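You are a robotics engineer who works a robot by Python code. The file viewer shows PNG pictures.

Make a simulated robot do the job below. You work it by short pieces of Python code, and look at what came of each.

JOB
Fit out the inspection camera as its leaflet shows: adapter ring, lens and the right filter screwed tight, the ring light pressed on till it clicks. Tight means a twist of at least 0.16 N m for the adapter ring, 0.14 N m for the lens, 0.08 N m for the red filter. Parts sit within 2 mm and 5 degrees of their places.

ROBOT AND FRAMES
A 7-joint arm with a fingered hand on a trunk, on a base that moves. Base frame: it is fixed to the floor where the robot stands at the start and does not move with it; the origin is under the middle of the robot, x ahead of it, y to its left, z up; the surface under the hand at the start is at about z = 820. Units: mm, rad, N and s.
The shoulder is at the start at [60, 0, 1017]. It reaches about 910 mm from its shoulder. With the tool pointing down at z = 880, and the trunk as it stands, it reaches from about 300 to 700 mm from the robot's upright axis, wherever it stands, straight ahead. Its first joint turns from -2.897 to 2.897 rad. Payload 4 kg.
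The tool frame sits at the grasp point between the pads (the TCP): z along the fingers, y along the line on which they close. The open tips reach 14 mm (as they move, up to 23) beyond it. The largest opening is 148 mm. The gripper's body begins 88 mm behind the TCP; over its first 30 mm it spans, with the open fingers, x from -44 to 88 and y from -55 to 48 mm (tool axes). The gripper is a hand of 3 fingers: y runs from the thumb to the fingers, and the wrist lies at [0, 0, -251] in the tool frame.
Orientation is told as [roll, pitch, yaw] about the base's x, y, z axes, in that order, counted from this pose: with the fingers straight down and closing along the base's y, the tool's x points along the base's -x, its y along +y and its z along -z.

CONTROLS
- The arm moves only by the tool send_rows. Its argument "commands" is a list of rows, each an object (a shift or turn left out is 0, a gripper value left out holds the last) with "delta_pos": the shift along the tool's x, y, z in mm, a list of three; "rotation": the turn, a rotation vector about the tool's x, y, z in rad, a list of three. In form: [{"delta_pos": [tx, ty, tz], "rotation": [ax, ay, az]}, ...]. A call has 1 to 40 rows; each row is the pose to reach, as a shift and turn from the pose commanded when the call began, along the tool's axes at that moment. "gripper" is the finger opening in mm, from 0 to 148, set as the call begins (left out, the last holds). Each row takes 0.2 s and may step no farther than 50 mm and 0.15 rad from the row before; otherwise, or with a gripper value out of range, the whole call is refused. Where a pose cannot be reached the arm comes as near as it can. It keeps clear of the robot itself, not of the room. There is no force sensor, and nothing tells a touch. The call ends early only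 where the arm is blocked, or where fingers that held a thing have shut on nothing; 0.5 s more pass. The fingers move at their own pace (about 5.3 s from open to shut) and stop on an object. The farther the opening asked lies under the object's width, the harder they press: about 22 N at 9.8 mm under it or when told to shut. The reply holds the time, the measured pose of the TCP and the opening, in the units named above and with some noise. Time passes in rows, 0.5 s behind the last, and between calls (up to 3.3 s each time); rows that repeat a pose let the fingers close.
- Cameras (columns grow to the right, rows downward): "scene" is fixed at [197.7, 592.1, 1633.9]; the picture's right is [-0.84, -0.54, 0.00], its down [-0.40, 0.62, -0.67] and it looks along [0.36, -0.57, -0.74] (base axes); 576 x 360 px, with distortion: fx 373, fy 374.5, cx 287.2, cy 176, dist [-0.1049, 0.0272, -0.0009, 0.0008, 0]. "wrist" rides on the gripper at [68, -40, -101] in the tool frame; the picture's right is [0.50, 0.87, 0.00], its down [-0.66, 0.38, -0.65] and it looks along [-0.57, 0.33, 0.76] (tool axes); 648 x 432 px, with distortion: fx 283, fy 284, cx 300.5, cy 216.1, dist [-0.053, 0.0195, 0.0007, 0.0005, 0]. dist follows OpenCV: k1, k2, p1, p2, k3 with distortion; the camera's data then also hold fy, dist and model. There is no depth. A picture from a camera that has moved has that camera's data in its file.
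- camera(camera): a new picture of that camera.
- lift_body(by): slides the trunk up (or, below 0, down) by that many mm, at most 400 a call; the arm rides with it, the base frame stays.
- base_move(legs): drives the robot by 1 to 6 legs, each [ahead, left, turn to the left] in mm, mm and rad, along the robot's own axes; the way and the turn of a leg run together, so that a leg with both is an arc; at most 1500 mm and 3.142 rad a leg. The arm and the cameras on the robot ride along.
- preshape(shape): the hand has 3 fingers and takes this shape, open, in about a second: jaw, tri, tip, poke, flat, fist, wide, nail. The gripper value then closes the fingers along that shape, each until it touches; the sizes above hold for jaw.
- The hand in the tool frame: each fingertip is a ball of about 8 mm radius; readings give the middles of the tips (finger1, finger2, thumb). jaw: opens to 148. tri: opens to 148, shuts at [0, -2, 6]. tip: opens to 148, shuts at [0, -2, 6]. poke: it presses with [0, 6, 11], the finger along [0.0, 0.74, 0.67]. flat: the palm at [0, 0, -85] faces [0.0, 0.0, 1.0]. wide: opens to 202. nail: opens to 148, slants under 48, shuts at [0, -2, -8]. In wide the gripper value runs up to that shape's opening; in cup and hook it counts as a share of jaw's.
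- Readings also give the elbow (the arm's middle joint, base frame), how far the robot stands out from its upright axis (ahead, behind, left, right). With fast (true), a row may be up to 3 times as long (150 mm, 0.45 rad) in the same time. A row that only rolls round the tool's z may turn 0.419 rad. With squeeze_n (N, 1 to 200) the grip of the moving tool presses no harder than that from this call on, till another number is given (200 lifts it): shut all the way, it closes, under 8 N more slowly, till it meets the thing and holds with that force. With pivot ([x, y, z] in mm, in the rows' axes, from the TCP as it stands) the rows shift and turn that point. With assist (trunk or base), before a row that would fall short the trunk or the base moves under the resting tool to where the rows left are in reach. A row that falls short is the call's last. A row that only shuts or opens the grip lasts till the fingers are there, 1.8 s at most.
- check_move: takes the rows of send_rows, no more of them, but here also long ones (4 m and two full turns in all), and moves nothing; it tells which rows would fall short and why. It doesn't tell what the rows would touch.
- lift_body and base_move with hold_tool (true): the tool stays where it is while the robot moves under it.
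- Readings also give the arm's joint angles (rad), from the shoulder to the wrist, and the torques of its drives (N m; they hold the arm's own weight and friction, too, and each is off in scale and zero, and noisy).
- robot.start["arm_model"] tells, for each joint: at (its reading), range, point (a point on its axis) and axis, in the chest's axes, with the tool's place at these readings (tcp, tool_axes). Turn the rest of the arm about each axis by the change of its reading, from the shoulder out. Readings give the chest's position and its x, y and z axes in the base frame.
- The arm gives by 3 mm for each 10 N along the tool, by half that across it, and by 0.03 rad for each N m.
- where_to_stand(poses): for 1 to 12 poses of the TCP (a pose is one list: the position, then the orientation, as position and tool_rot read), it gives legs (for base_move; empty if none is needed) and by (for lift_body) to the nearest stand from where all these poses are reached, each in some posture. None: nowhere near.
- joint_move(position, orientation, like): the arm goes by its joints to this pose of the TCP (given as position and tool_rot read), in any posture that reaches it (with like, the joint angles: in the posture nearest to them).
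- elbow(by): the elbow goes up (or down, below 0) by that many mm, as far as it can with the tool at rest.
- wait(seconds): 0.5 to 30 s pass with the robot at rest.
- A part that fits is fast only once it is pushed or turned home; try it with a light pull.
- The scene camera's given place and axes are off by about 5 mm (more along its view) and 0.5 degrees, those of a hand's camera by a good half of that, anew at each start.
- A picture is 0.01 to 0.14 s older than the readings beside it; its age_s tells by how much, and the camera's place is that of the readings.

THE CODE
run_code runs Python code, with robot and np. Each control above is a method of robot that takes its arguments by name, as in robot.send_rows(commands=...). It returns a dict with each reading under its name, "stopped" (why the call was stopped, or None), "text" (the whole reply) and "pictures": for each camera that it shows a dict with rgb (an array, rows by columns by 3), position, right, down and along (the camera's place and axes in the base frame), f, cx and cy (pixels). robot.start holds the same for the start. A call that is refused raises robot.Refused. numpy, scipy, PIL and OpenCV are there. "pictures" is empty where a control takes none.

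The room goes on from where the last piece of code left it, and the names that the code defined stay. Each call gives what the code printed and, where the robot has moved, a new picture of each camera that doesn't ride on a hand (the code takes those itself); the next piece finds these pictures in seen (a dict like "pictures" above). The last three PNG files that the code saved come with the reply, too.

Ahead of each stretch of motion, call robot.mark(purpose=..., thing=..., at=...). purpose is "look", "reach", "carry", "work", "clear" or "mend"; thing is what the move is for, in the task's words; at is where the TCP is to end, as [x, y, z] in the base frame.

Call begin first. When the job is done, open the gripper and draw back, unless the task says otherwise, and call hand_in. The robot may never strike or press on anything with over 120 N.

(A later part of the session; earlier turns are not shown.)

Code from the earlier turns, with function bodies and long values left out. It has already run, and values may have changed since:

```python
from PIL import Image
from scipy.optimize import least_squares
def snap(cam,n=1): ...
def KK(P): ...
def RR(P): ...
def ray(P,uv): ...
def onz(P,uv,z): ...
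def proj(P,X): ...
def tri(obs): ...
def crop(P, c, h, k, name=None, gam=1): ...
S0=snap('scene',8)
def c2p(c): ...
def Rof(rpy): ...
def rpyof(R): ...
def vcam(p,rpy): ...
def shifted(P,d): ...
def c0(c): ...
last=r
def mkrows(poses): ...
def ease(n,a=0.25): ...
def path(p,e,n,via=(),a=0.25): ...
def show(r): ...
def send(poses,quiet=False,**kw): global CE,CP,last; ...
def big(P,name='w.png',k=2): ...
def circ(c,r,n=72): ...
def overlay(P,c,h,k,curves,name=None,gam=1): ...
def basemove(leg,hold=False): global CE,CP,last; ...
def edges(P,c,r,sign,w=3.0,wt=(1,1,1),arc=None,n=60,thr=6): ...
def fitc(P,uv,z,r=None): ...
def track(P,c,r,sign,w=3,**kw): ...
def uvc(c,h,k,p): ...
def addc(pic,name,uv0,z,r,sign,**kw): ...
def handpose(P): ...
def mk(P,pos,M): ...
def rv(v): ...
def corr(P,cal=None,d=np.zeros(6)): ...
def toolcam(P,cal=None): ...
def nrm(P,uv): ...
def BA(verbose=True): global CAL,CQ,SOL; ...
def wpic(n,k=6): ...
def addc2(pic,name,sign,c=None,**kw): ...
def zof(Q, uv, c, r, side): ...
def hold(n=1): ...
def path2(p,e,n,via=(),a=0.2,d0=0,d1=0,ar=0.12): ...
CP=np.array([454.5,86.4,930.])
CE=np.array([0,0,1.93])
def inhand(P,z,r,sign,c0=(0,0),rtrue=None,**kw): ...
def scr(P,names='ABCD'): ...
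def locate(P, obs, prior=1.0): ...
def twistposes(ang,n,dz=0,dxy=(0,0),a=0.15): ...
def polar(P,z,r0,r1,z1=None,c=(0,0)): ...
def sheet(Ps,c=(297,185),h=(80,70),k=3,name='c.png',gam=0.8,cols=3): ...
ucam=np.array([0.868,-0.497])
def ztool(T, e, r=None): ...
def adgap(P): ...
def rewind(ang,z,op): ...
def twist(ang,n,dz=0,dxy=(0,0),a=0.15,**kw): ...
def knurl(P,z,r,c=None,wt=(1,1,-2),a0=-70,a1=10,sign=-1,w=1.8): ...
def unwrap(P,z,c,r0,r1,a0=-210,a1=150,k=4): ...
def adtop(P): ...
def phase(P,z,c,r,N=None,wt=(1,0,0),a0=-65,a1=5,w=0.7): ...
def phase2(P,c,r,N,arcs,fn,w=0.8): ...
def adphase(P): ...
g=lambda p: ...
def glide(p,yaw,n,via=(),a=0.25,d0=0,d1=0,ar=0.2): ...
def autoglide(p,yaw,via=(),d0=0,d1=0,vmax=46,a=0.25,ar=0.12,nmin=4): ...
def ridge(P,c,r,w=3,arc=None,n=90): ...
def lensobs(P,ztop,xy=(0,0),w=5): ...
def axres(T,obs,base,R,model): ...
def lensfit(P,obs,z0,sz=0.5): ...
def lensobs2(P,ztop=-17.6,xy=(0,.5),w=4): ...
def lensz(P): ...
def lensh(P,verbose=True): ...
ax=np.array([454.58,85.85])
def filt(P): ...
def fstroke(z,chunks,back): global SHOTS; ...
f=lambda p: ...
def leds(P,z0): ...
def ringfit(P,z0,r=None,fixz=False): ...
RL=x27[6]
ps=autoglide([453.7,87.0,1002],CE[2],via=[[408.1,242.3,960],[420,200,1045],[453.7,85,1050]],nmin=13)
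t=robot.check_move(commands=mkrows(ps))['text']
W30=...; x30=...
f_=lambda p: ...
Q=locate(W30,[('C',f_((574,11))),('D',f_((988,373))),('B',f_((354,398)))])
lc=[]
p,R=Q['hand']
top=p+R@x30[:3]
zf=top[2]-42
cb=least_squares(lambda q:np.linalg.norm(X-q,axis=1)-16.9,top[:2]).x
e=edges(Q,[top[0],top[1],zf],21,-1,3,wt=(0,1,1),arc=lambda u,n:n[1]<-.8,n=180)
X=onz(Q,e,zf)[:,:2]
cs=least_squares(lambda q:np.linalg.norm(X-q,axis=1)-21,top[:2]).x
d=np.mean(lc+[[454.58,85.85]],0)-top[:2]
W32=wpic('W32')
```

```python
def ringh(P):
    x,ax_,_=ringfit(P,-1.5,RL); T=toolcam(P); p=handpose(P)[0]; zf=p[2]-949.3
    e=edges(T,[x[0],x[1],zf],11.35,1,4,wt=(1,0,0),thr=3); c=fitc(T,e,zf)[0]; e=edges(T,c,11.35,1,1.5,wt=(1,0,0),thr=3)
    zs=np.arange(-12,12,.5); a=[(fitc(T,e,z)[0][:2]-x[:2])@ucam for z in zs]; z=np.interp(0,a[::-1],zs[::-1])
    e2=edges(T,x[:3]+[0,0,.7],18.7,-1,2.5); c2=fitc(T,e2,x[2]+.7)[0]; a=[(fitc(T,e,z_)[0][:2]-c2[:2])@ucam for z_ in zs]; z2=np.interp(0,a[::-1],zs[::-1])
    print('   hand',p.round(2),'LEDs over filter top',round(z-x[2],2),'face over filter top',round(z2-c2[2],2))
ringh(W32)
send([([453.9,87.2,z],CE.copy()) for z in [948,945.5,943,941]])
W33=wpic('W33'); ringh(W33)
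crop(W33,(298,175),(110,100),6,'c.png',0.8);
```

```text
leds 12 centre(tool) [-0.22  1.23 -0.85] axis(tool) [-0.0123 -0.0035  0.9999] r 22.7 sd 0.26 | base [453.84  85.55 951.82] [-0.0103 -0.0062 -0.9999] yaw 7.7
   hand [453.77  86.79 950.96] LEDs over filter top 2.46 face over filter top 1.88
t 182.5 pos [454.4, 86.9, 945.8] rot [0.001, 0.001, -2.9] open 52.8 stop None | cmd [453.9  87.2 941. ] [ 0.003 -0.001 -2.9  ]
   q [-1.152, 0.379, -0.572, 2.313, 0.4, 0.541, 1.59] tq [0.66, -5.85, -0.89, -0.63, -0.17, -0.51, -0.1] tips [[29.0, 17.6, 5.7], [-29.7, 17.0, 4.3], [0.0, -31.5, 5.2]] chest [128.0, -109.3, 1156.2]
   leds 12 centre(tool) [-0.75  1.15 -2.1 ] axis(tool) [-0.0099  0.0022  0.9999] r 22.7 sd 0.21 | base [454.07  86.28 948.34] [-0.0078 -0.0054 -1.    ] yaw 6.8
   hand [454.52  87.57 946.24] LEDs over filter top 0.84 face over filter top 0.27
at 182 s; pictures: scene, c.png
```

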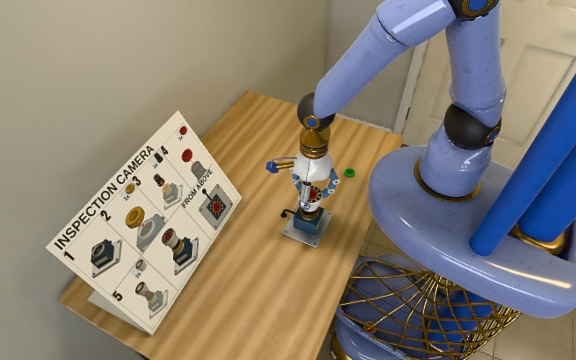

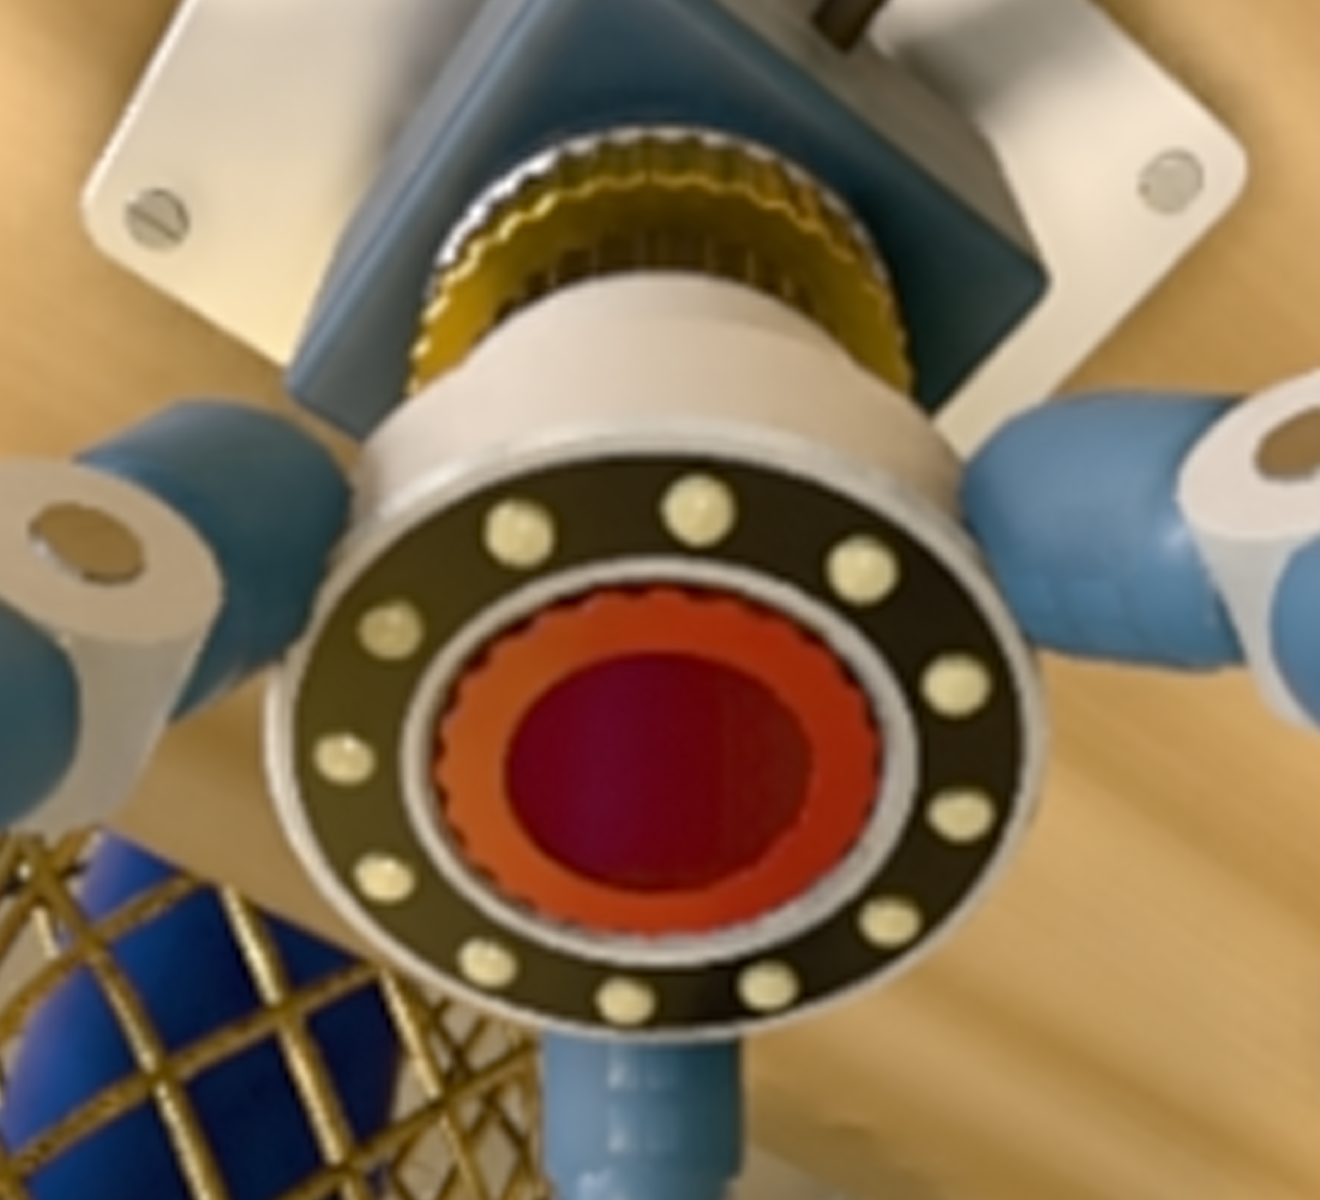

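```python
send([([453.9,87.0,z],CE.copy()) for z in [938.5,936.5]])
W34=wpic('W34'); ringh(W34)
crop(W34,(298,175),(110,100),6,'c.png',0.8);
```

```text
t 183.2 pos [453.4, 86.7, 946.2] rot [-0.001, 0.003, -2.901] open 53.4 stop None | cmd [453.9  87.  936.5] [ 0.003 -0.001 -2.9  ]
   q [-1.15, 0.382, -0.569, 2.314, 0.405, 0.536, 1.59] tq [-0.57, -2.5, -0.23, 1.52, -0.17, -0.44, -0.03] tips [[29.0, 17.6, 5.7], [-29.0, 17.6, 5.3], [0.0, -31.5, 5.2]] chest [127.6, -109.8, 1156.4]
   leds 12 centre(tool) [-0.68  1.23 -2.84] axis(tool) [-0.0132  0.0017  0.9999] r 22.7 sd 0.25 | base [453.74  85.92 948.91] [-0.0094 -0.0032 -1.    ] yaw 6.8
   hand [454.12  87.29 946.07] LEDs over filter top 0.81 face over filter top 0.24
at 183 s; pictures: scene, c.png
```

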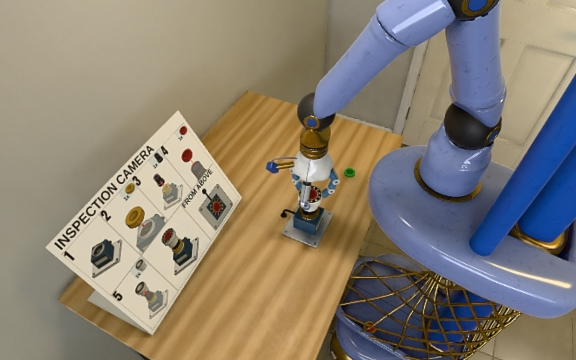

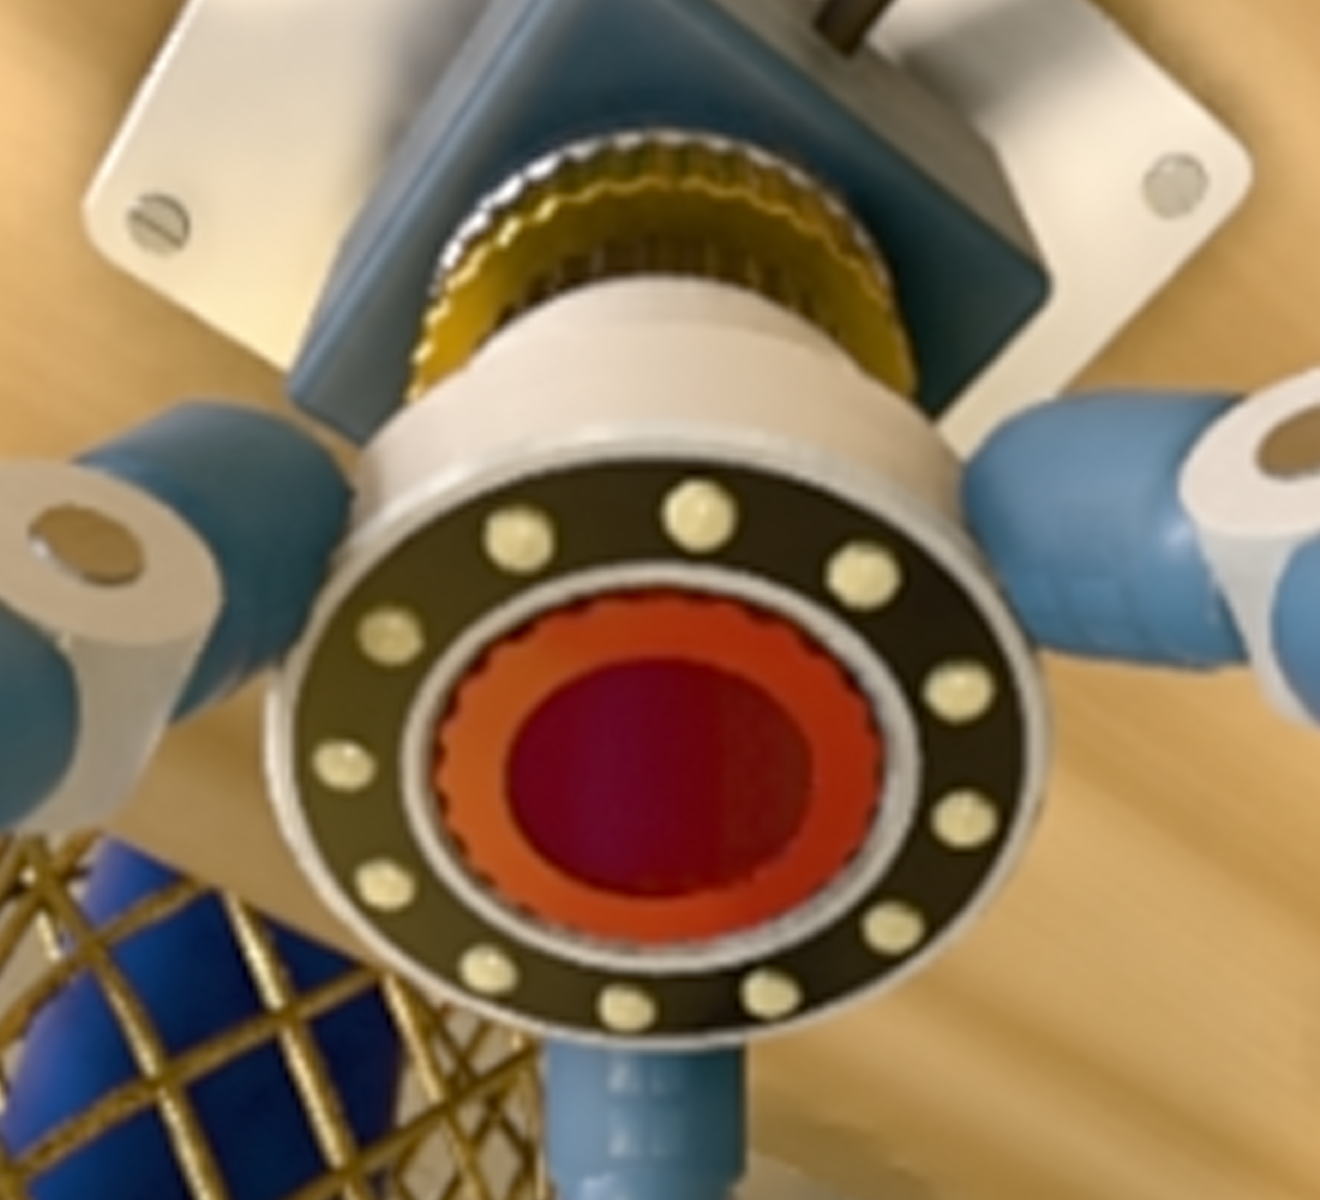

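```python
send([([453.9,87.0,z],CE.copy()) for z in [941,945,947.5,949]])
W35=wpic('W35'); ringh(W35)
crop(W35,(298,175),(110,100),6,'c.png',0.8);
```

```text
t 184.2 pos [453.2, 84.6, 947.8] rot [0.002, 0.001, -2.9] open 53.4 stop None | cmd [453.9  87.  949. ] [ 0.003 -0.001 -2.9  ]
   q [-1.161, 0.372, -0.579, 2.316, 0.389, 0.545, 1.602] tq [0.58, -11.25, -2.04, -4.43, -0.17, -0.4, -0.11] tips [[29.0, 17.6, 5.7], [-30.2, 17.1, 5.1], [0.0, -31.5, 5.2]] chest [128.9, -110.2, 1155.4]
   leds 12 centre(tool) [-0.61  1.18 -1.27] axis(tool) [-0.0106  0.0004  0.9999] r 22.7 sd 0.21 | base [453.38  84.27 949.13] [-0.0082 -0.0051 -1.    ] yaw 7.0
   hand [453.7   85.56 947.85] LEDs over filter top 0.93 face over filter top 0.34
at 184 s; pictures: scene, c.png
```

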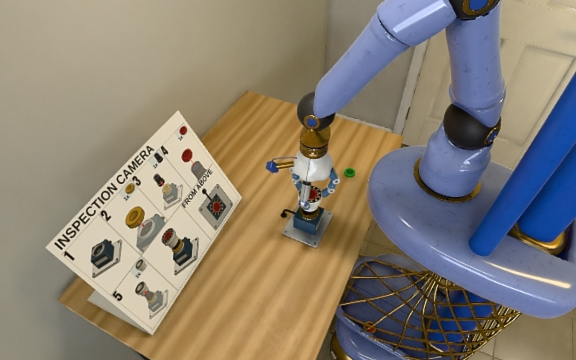

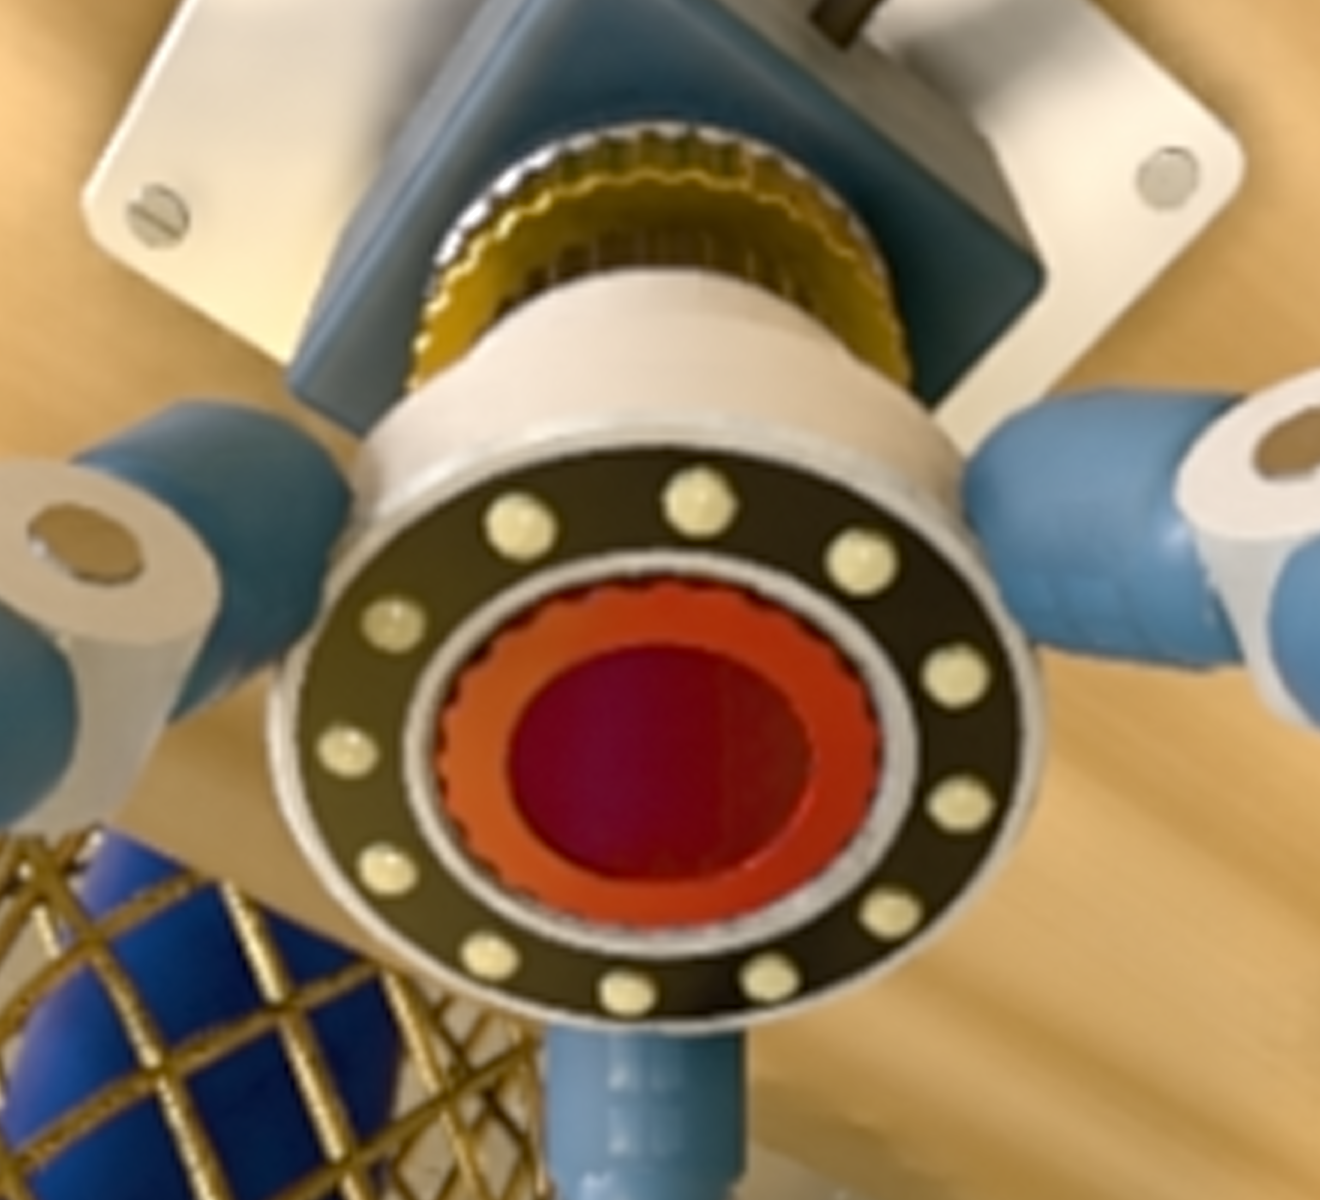

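```python
send([([453.9,87.0,950.5],CE.copy())])
W36=wpic('W36'); ringh(W36)
```

```text
t 184.7 pos [453.5, 85.1, 952.2] rot [0.002, 0.003, -2.9] open 53.4 stop None | cmd [453.9  87.  950.5] [ 0.003 -0.001 -2.9  ]
   q [-1.166, 0.365, -0.585, 2.314, 0.38, 0.552, 1.611] tq [-0.45, -10.35, -1.44, -4.2, 0.01, -0.01, -0.06] tips [[29.0, 17.6, 5.7], [-29.0, 17.1, 5.2], [0.0, -31.5, 5.2]] chest [128.5, -110.7, 1155.8]
   leds 12 centre(tool) [-0.59  1.21 -1.25] axis(tool) [-0.0146 -0.0009  0.9999] r 22.7 sd 0.24 | base [454.03  84.53 953.18] [-0.0122 -0.0042 -0.9999] yaw 7.2
   hand [454.31  85.85 951.93] LEDs over filter top 3.44 face over filter top 2.89
at 185 s; pictures: scene
```

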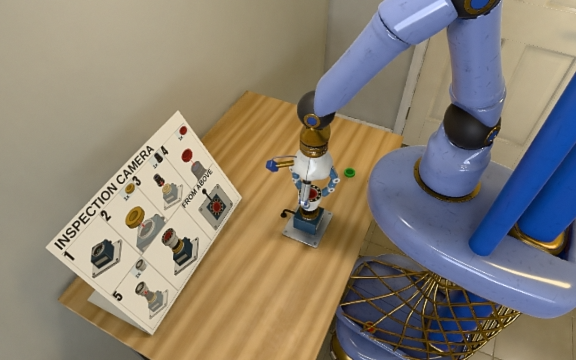

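```python
robot.mark(purpose='mend',thing='ring light',at=[454.3,86.5,995])
send(glide([453.6,87.4,994],CE[2],8))
W37=wpic('W37',4); print(handpose(W37)[0]); x37,_,_=ringfit(W37,-1,RL)
overlay(corr(W37),(298,135),(150,135),4.5,[circ([454.55,85.9,949.3],16.2),circ([454.55,85.9,892.8],24.8)]+scr(W37),'c.png',0.8);
Q=corr(W37); lc=[]
for h in (10.88,24.83):
    e=ridge(Q,[454.55,85.9,941-h],16.67,2.5,arc=lambda u,n:n[1]<-.5); X=onz(Q,e,941-h)[:,:2]
    lc.append(least_squares(lambda q:np.linalg.norm(X-q,axis=1)-16.67,[454.5,85.9],loss='soft_l1',f_scale=.15).x)
print(lc)
```

```text
t 186.6 pos [453.9, 86.3, 994.3] rot [0.002, 0.001, -2.9] open 53.4 stop None | cmd [453.6  87.4 994. ] [ 0.003 -0.001 -2.9  ]
   q [-1.288, 0.253, -0.707, 2.285, 0.258, 0.681, 1.721] tq [-0.75, -8.87, -1.2, -4.85, -0.05, 0.0, -0.01] tips [[30.0, 17.3, 5.7], [-29.0, 17.1, 5.2], [0.0, -31.5, 5.2]] chest [128.7, -110.5, 1155.4]
[453.89734273  86.64774216 994.96111928]
   leds 12 centre(tool) [-0.59  1.2  -1.25] axis(tool) [-0.0136 -0.0013  0.9999] r 22.7 sd 0.22 | base [453.61  85.34 996.22] [-0.0117 -0.0044 -0.9999] yaw 7.3
[array([453.9041386 ,  85.46730686]), array([453.90020688,  85.40281985])]
at 187 s; pictures: scene, c.png
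```

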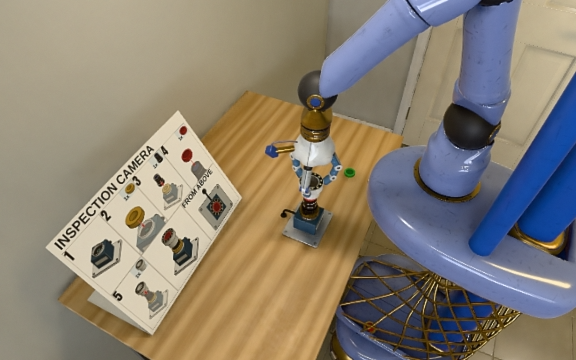

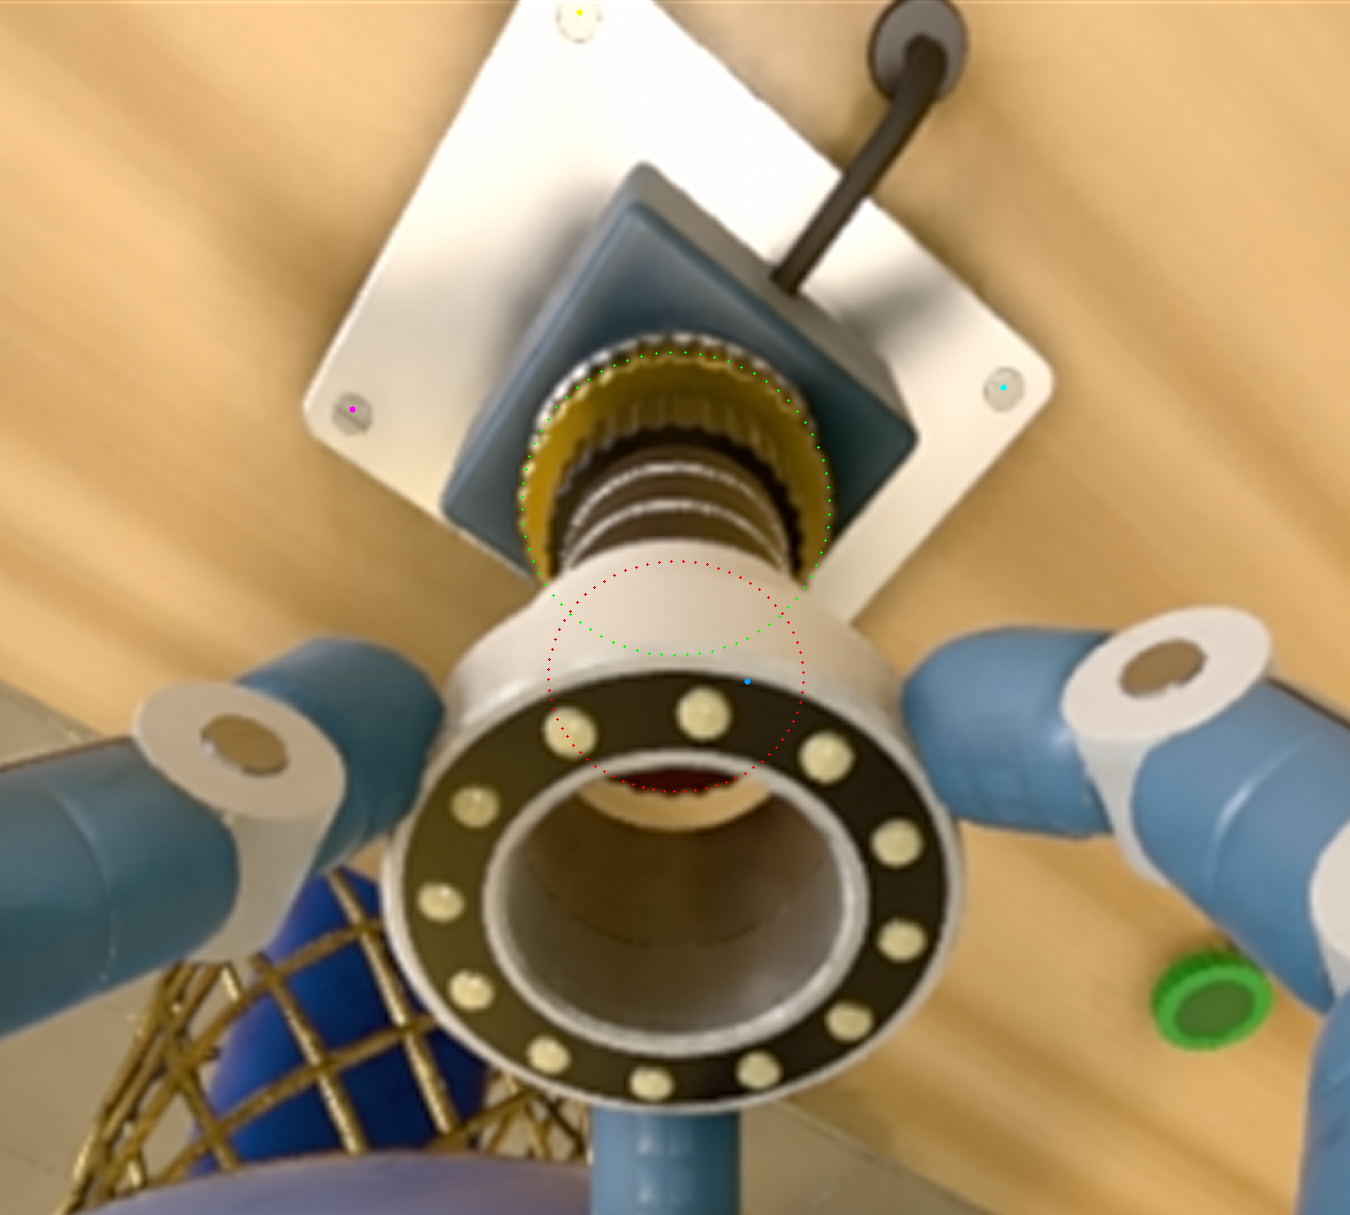

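```python
robot.mark(purpose='work',thing='ring light',at=[454.3,86.7,946])
send([([454.0,87.4,z],CE.copy()) for z in [992.5,990.5,988,985]])
if last['position'][2]<987.6 and not last['stopped']:
    send([([454.0,87.2,z],CE.copy()) for z in [981,975,968,961,955,951,948,945,942,939,936.5,935.5]])
W38=wpic('W38'); ringh(W38)
crop(W38,(298,175),(110,100),6,'c.png',0.8);
```

```text
t 187.7 pos [454.6, 86.2, 983.8] rot [0.002, 0.001, -2.9] open 53.4 stop None | cmd [454.   87.4 985. ] [ 0.003 -0.001 -2.9  ]
   q [-1.267, 0.279, -0.689, 2.288, 0.29, 0.656, 1.691] tq [-0.79, -9.63, -1.04, -4.63, -0.02, 0.0, -0.02] tips [[29.5, 17.9, 5.4], [-29.5, 17.0, 4.8], [0.0, -31.5, 5.2]] chest [128.8, -110.5, 1155.4]
t 190.3 pos [452.7, 85.2, 945.7] rot [-0.001, 0.004, -2.902] open 54.9 stop None | cmd [454.   87.2 935.5] [ 0.003 -0.001 -2.9  ]
   q [-1.171, 0.387, -0.593, 2.314, 0.424, 0.539, 1.573] tq [0.01, -1.51, 0.9, 1.22, 0.19, -0.57, -0.11] tips [[28.3, 17.4, 5.2], [-29.5, 16.9, 3.2], [0.0, -31.5, 5.2]] chest [127.6, -110.8, 1154.9]
   leds 12 centre(tool) [-0.5   0.96 -3.59] axis(tool) [-0.0095  0.0004  1.    ] r 22.7 sd 0.28 | base [453.37  85.   948.79] [-0.0052 -0.0013 -1.    ] yaw 6.9
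   hand [453.64  86.05 945.2 ] LEDs over filter top 0.78 face over filter top 0.25
at 190 s; pictures: scene, c.png
```

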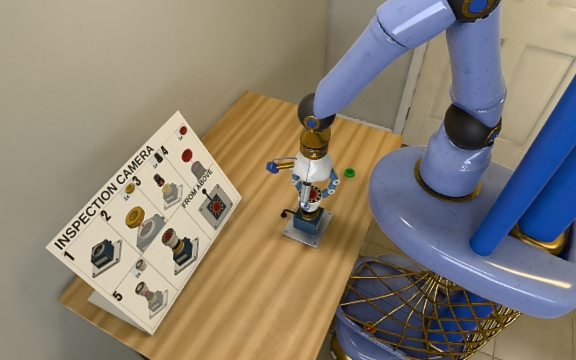

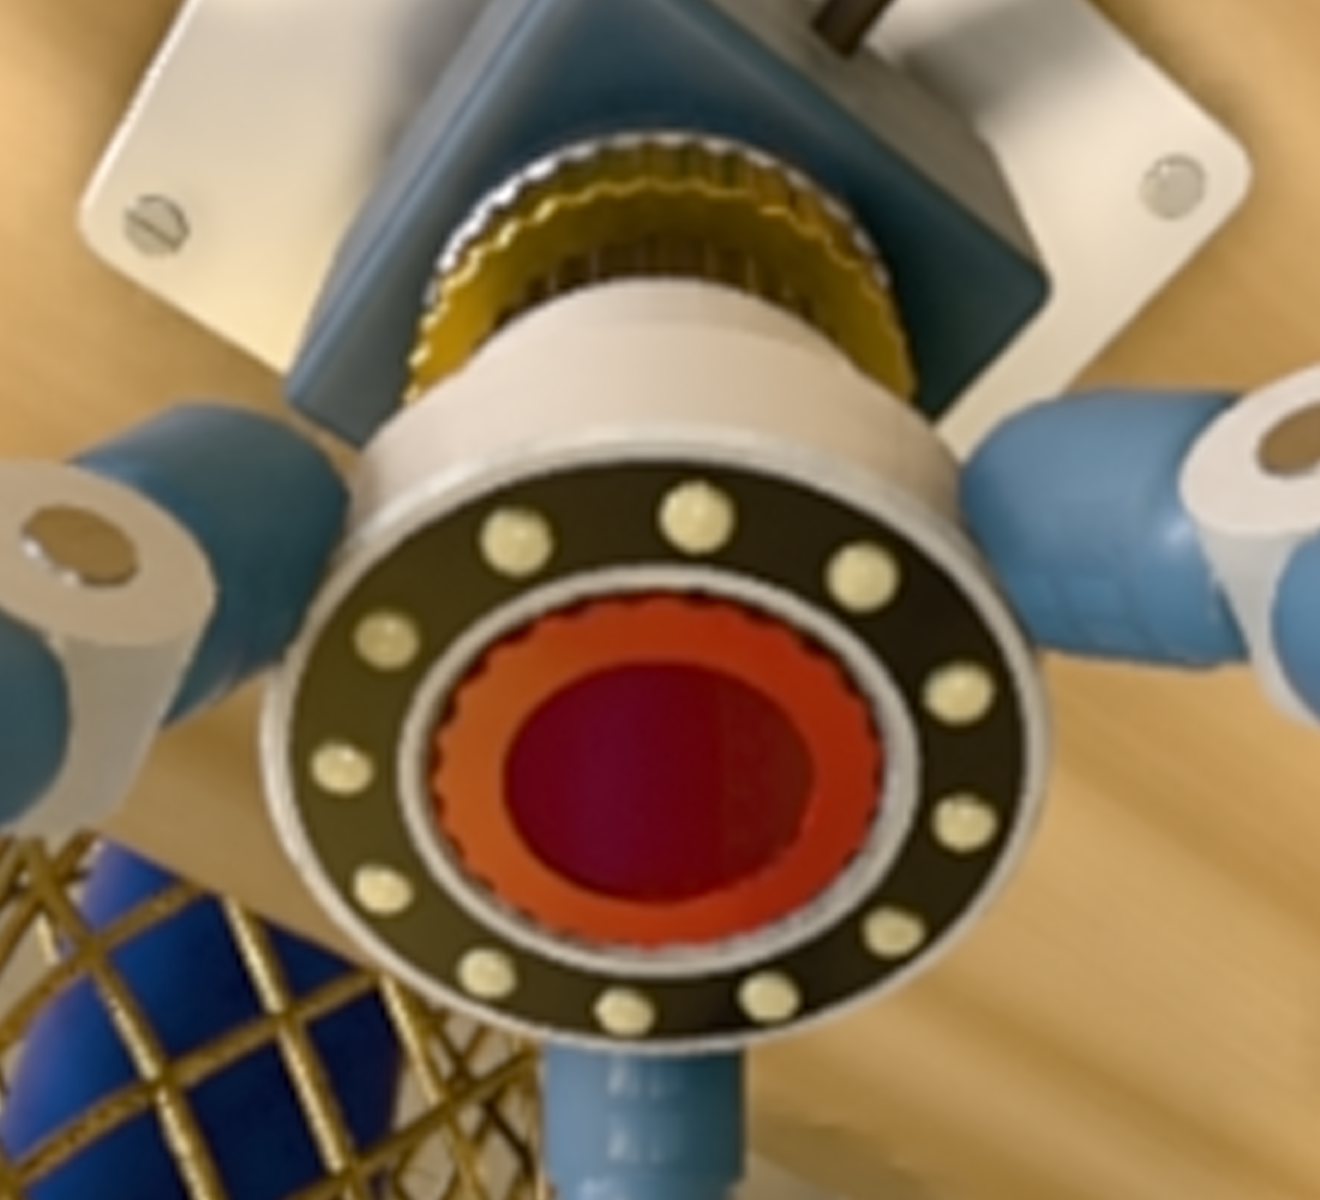

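```python
send([([454.0,87.0,z],CE.copy()) for z in [940,944.5,947.3,948.6]])
W39=wpic('W39'); ringh(W39)
```

```text
t 191.4 pos [453.0, 84.8, 947.3] rot [0.003, -0.001, -2.899] open 54.5 stop None | cmd [454.   87.  948.6] [ 0.003 -0.001 -2.9  ]
   q [-1.182, 0.377, -0.604, 2.314, 0.407, 0.55, 1.587] tq [0.06, -11.43, -1.4, -4.71, 0.16, -0.4, -0.1] tips [[28.3, 17.4, 5.2], [-30.1, 16.1, 5.3], [-0.2, -33.2, 4.9]] chest [128.3, -109.2, 1154.7]
   leds 12 centre(tool) [-0.81  0.78 -1.65] axis(tool) [-0.0077  0.0007  1.    ] r 22.7 sd 0.16 | base [453.16  85.27 949.53] [-0.0065 -0.0063 -1.    ] yaw 7.1
   hand [453.76  86.21 947.88] LEDs over filter top 0.89 face over filter top 0.26
at 191 s; pictures: scene
```

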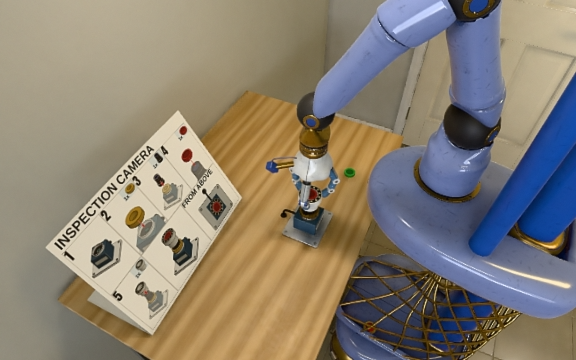

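```python
robot.mark(purpose='clear',thing='ring light',at=[470,20,1090])
send([([454.0,87.0,946.0],CE.copy())]*3,gripper=80)
W40=wpic('W40',4); ringh(W40)
if last['opening']>66:
    send(autoglide([480,10,1085],CE[2],via=[[454,87,1020],[454,87,1060]],nmin=9))
W41=wpic('W41'); SF=snap('scene',8)
big(W41); crop(SF,(310,208),(40,42),12,'c.png',0.8)
Image.fromarray(np.vstack([np.clip(S0['rgb'],0,255),np.clip(SF['rgb'],0,255)]).astype(np.uint8)).resize((1152,1440),Image.LANCZOS).save('c2.png')
```

```text
t 192.4 pos [454.4, 86.6, 946.2] rot [0.001, -0.001, -2.899] open 72.5 stop None | cmd [454.  87. 946.] [ 0.003 -0.001 -2.9  ]
   q [-1.176, 0.382, -0.597, 2.314, 0.414, 0.546, 1.581] tq [-0.07, -10.26, -1.19, -3.37, 0.08, -0.15, -0.08] tips [[38.9, 21.5, 5.9], [-38.5, 22.2, 5.8], [0.7, -44.7, 5.8]] chest [128.2, -109.2, 1155.0]
   leds 12 centre(tool) [-1.22  1.07 -2.89] axis(tool) [-0.0073 -0.      1.    ] r 22.7 sd 0.15 | base [453.73  86.09 949.16] [-0.0063 -0.0035 -1.    ] yaw 7.0
   hand [454.66  87.42 946.27] LEDs over filter top 0.86 face over filter top 0.25
t 194.7 pos [479.4, 7.5, 1084.6] rot [0.0, -0.001, -2.897] open 79.3 stop None | cmd [ 480.   10. 1085.] [ 0.003 -0.001 -2.9  ]
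   q [-1.225, -0.037, -0.824, 2.208, -0.033, 0.958, 1.749] tq [-0.57, -4.39, 0.56, -5.69, -0.06, -0.05, 0.0] tips [[41.6, 23.1, 6.2], [-41.6, 23.4, 5.7], [-0.2, -48.4, 5.6]] chest [128.1, -109.4, 1155.0]
at 195 s; pictures: scene, w.png, c.png, c2.png
```

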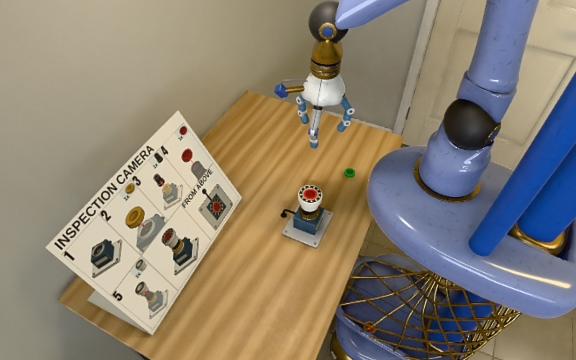

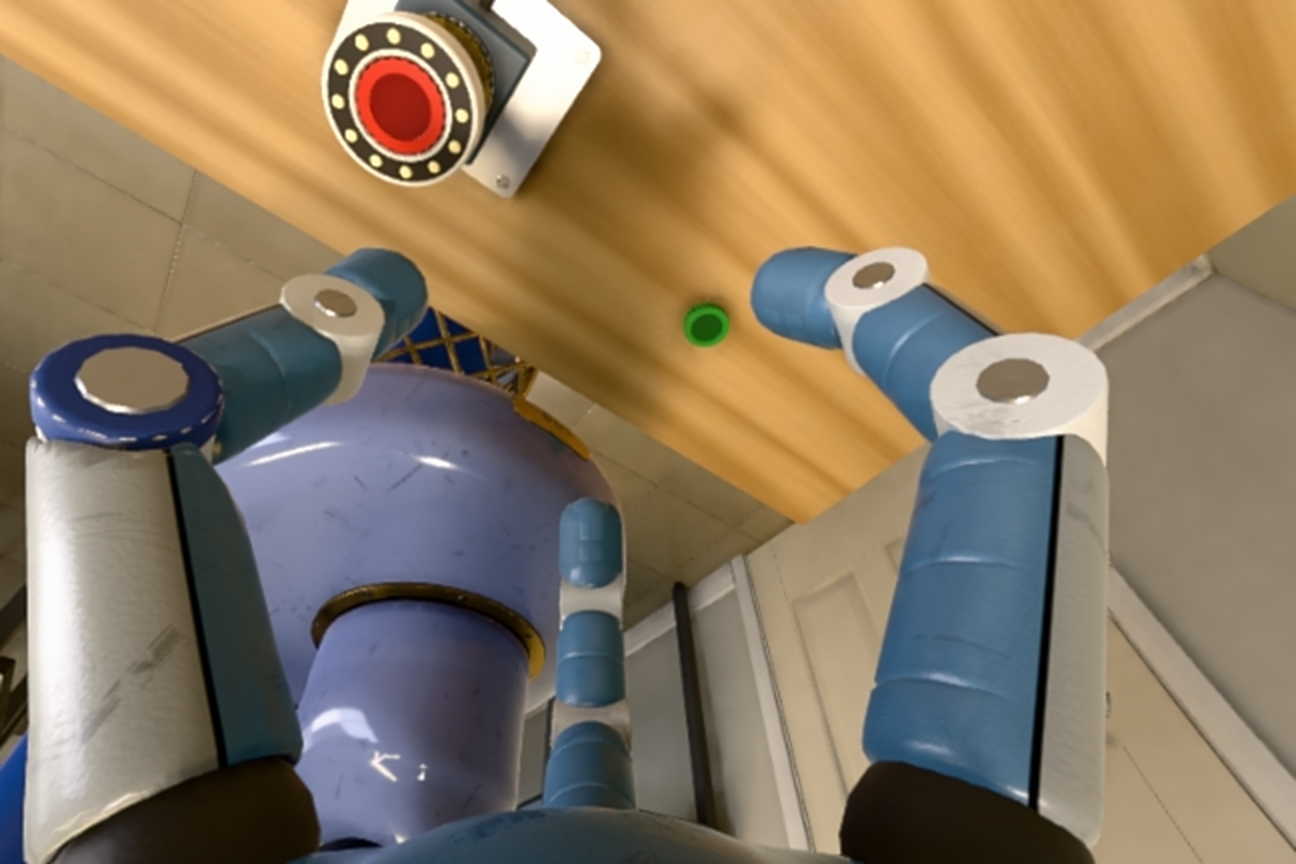

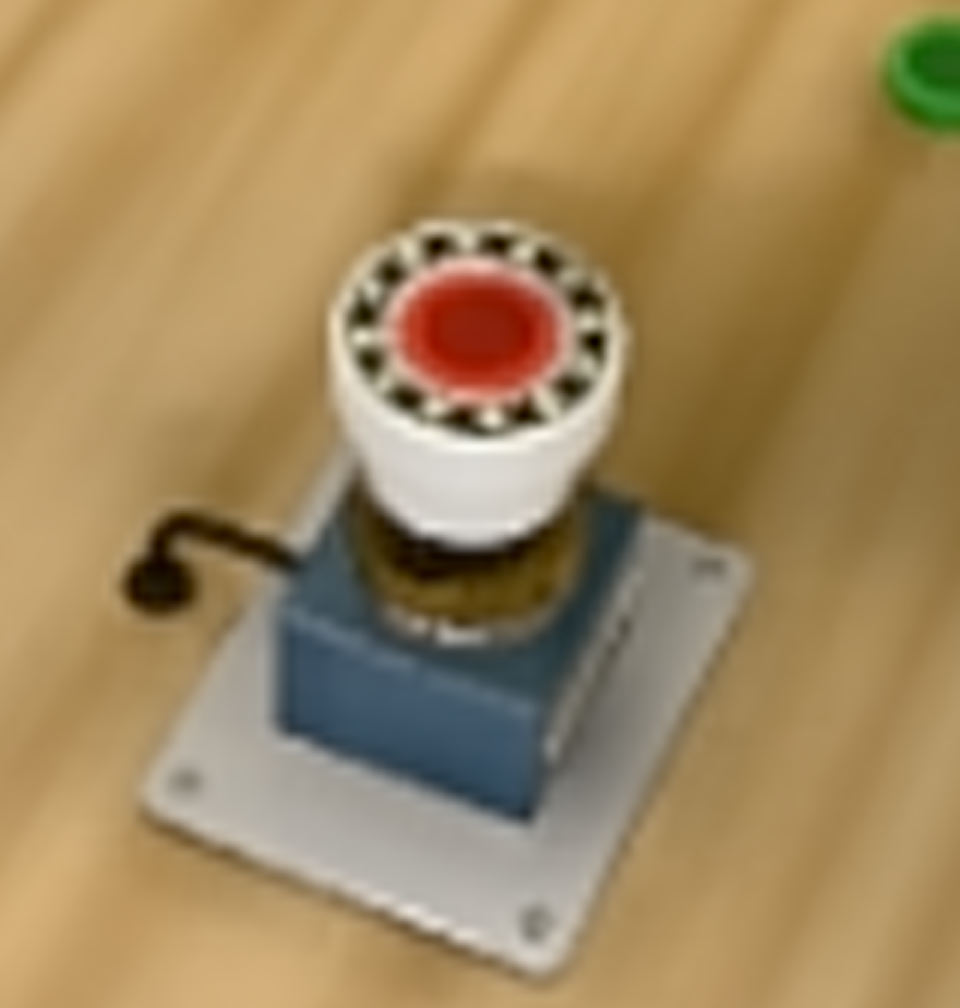

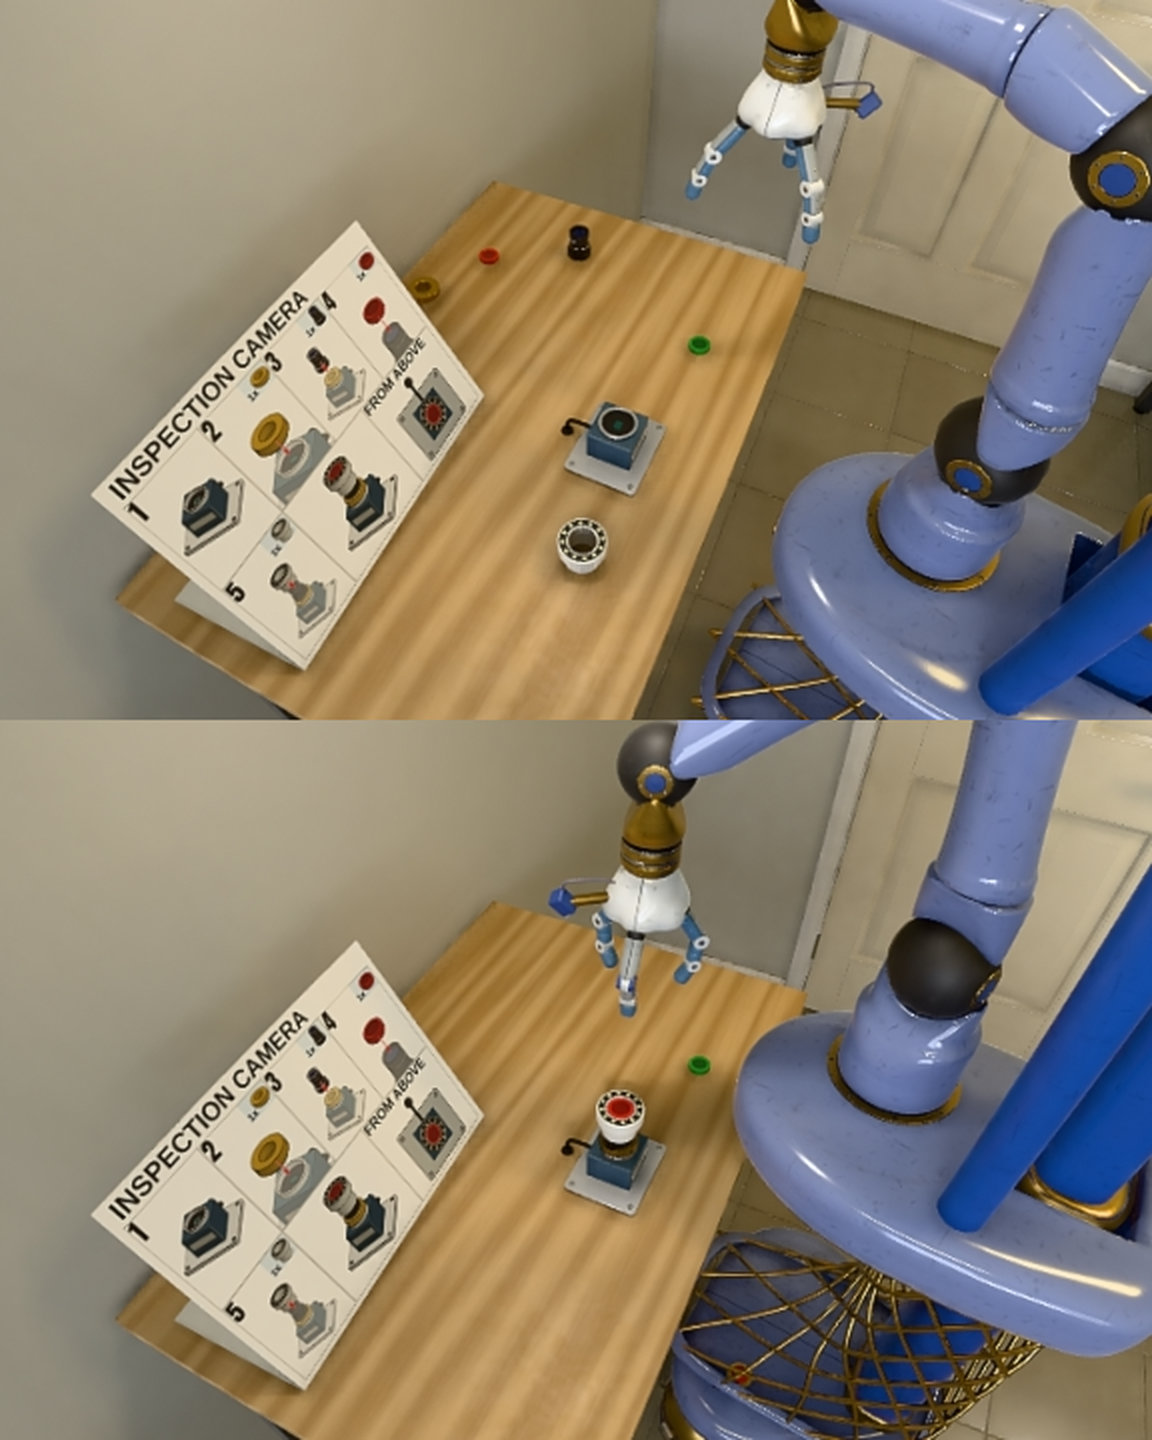

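Request:
hand_in()

```text
Handed in.
```

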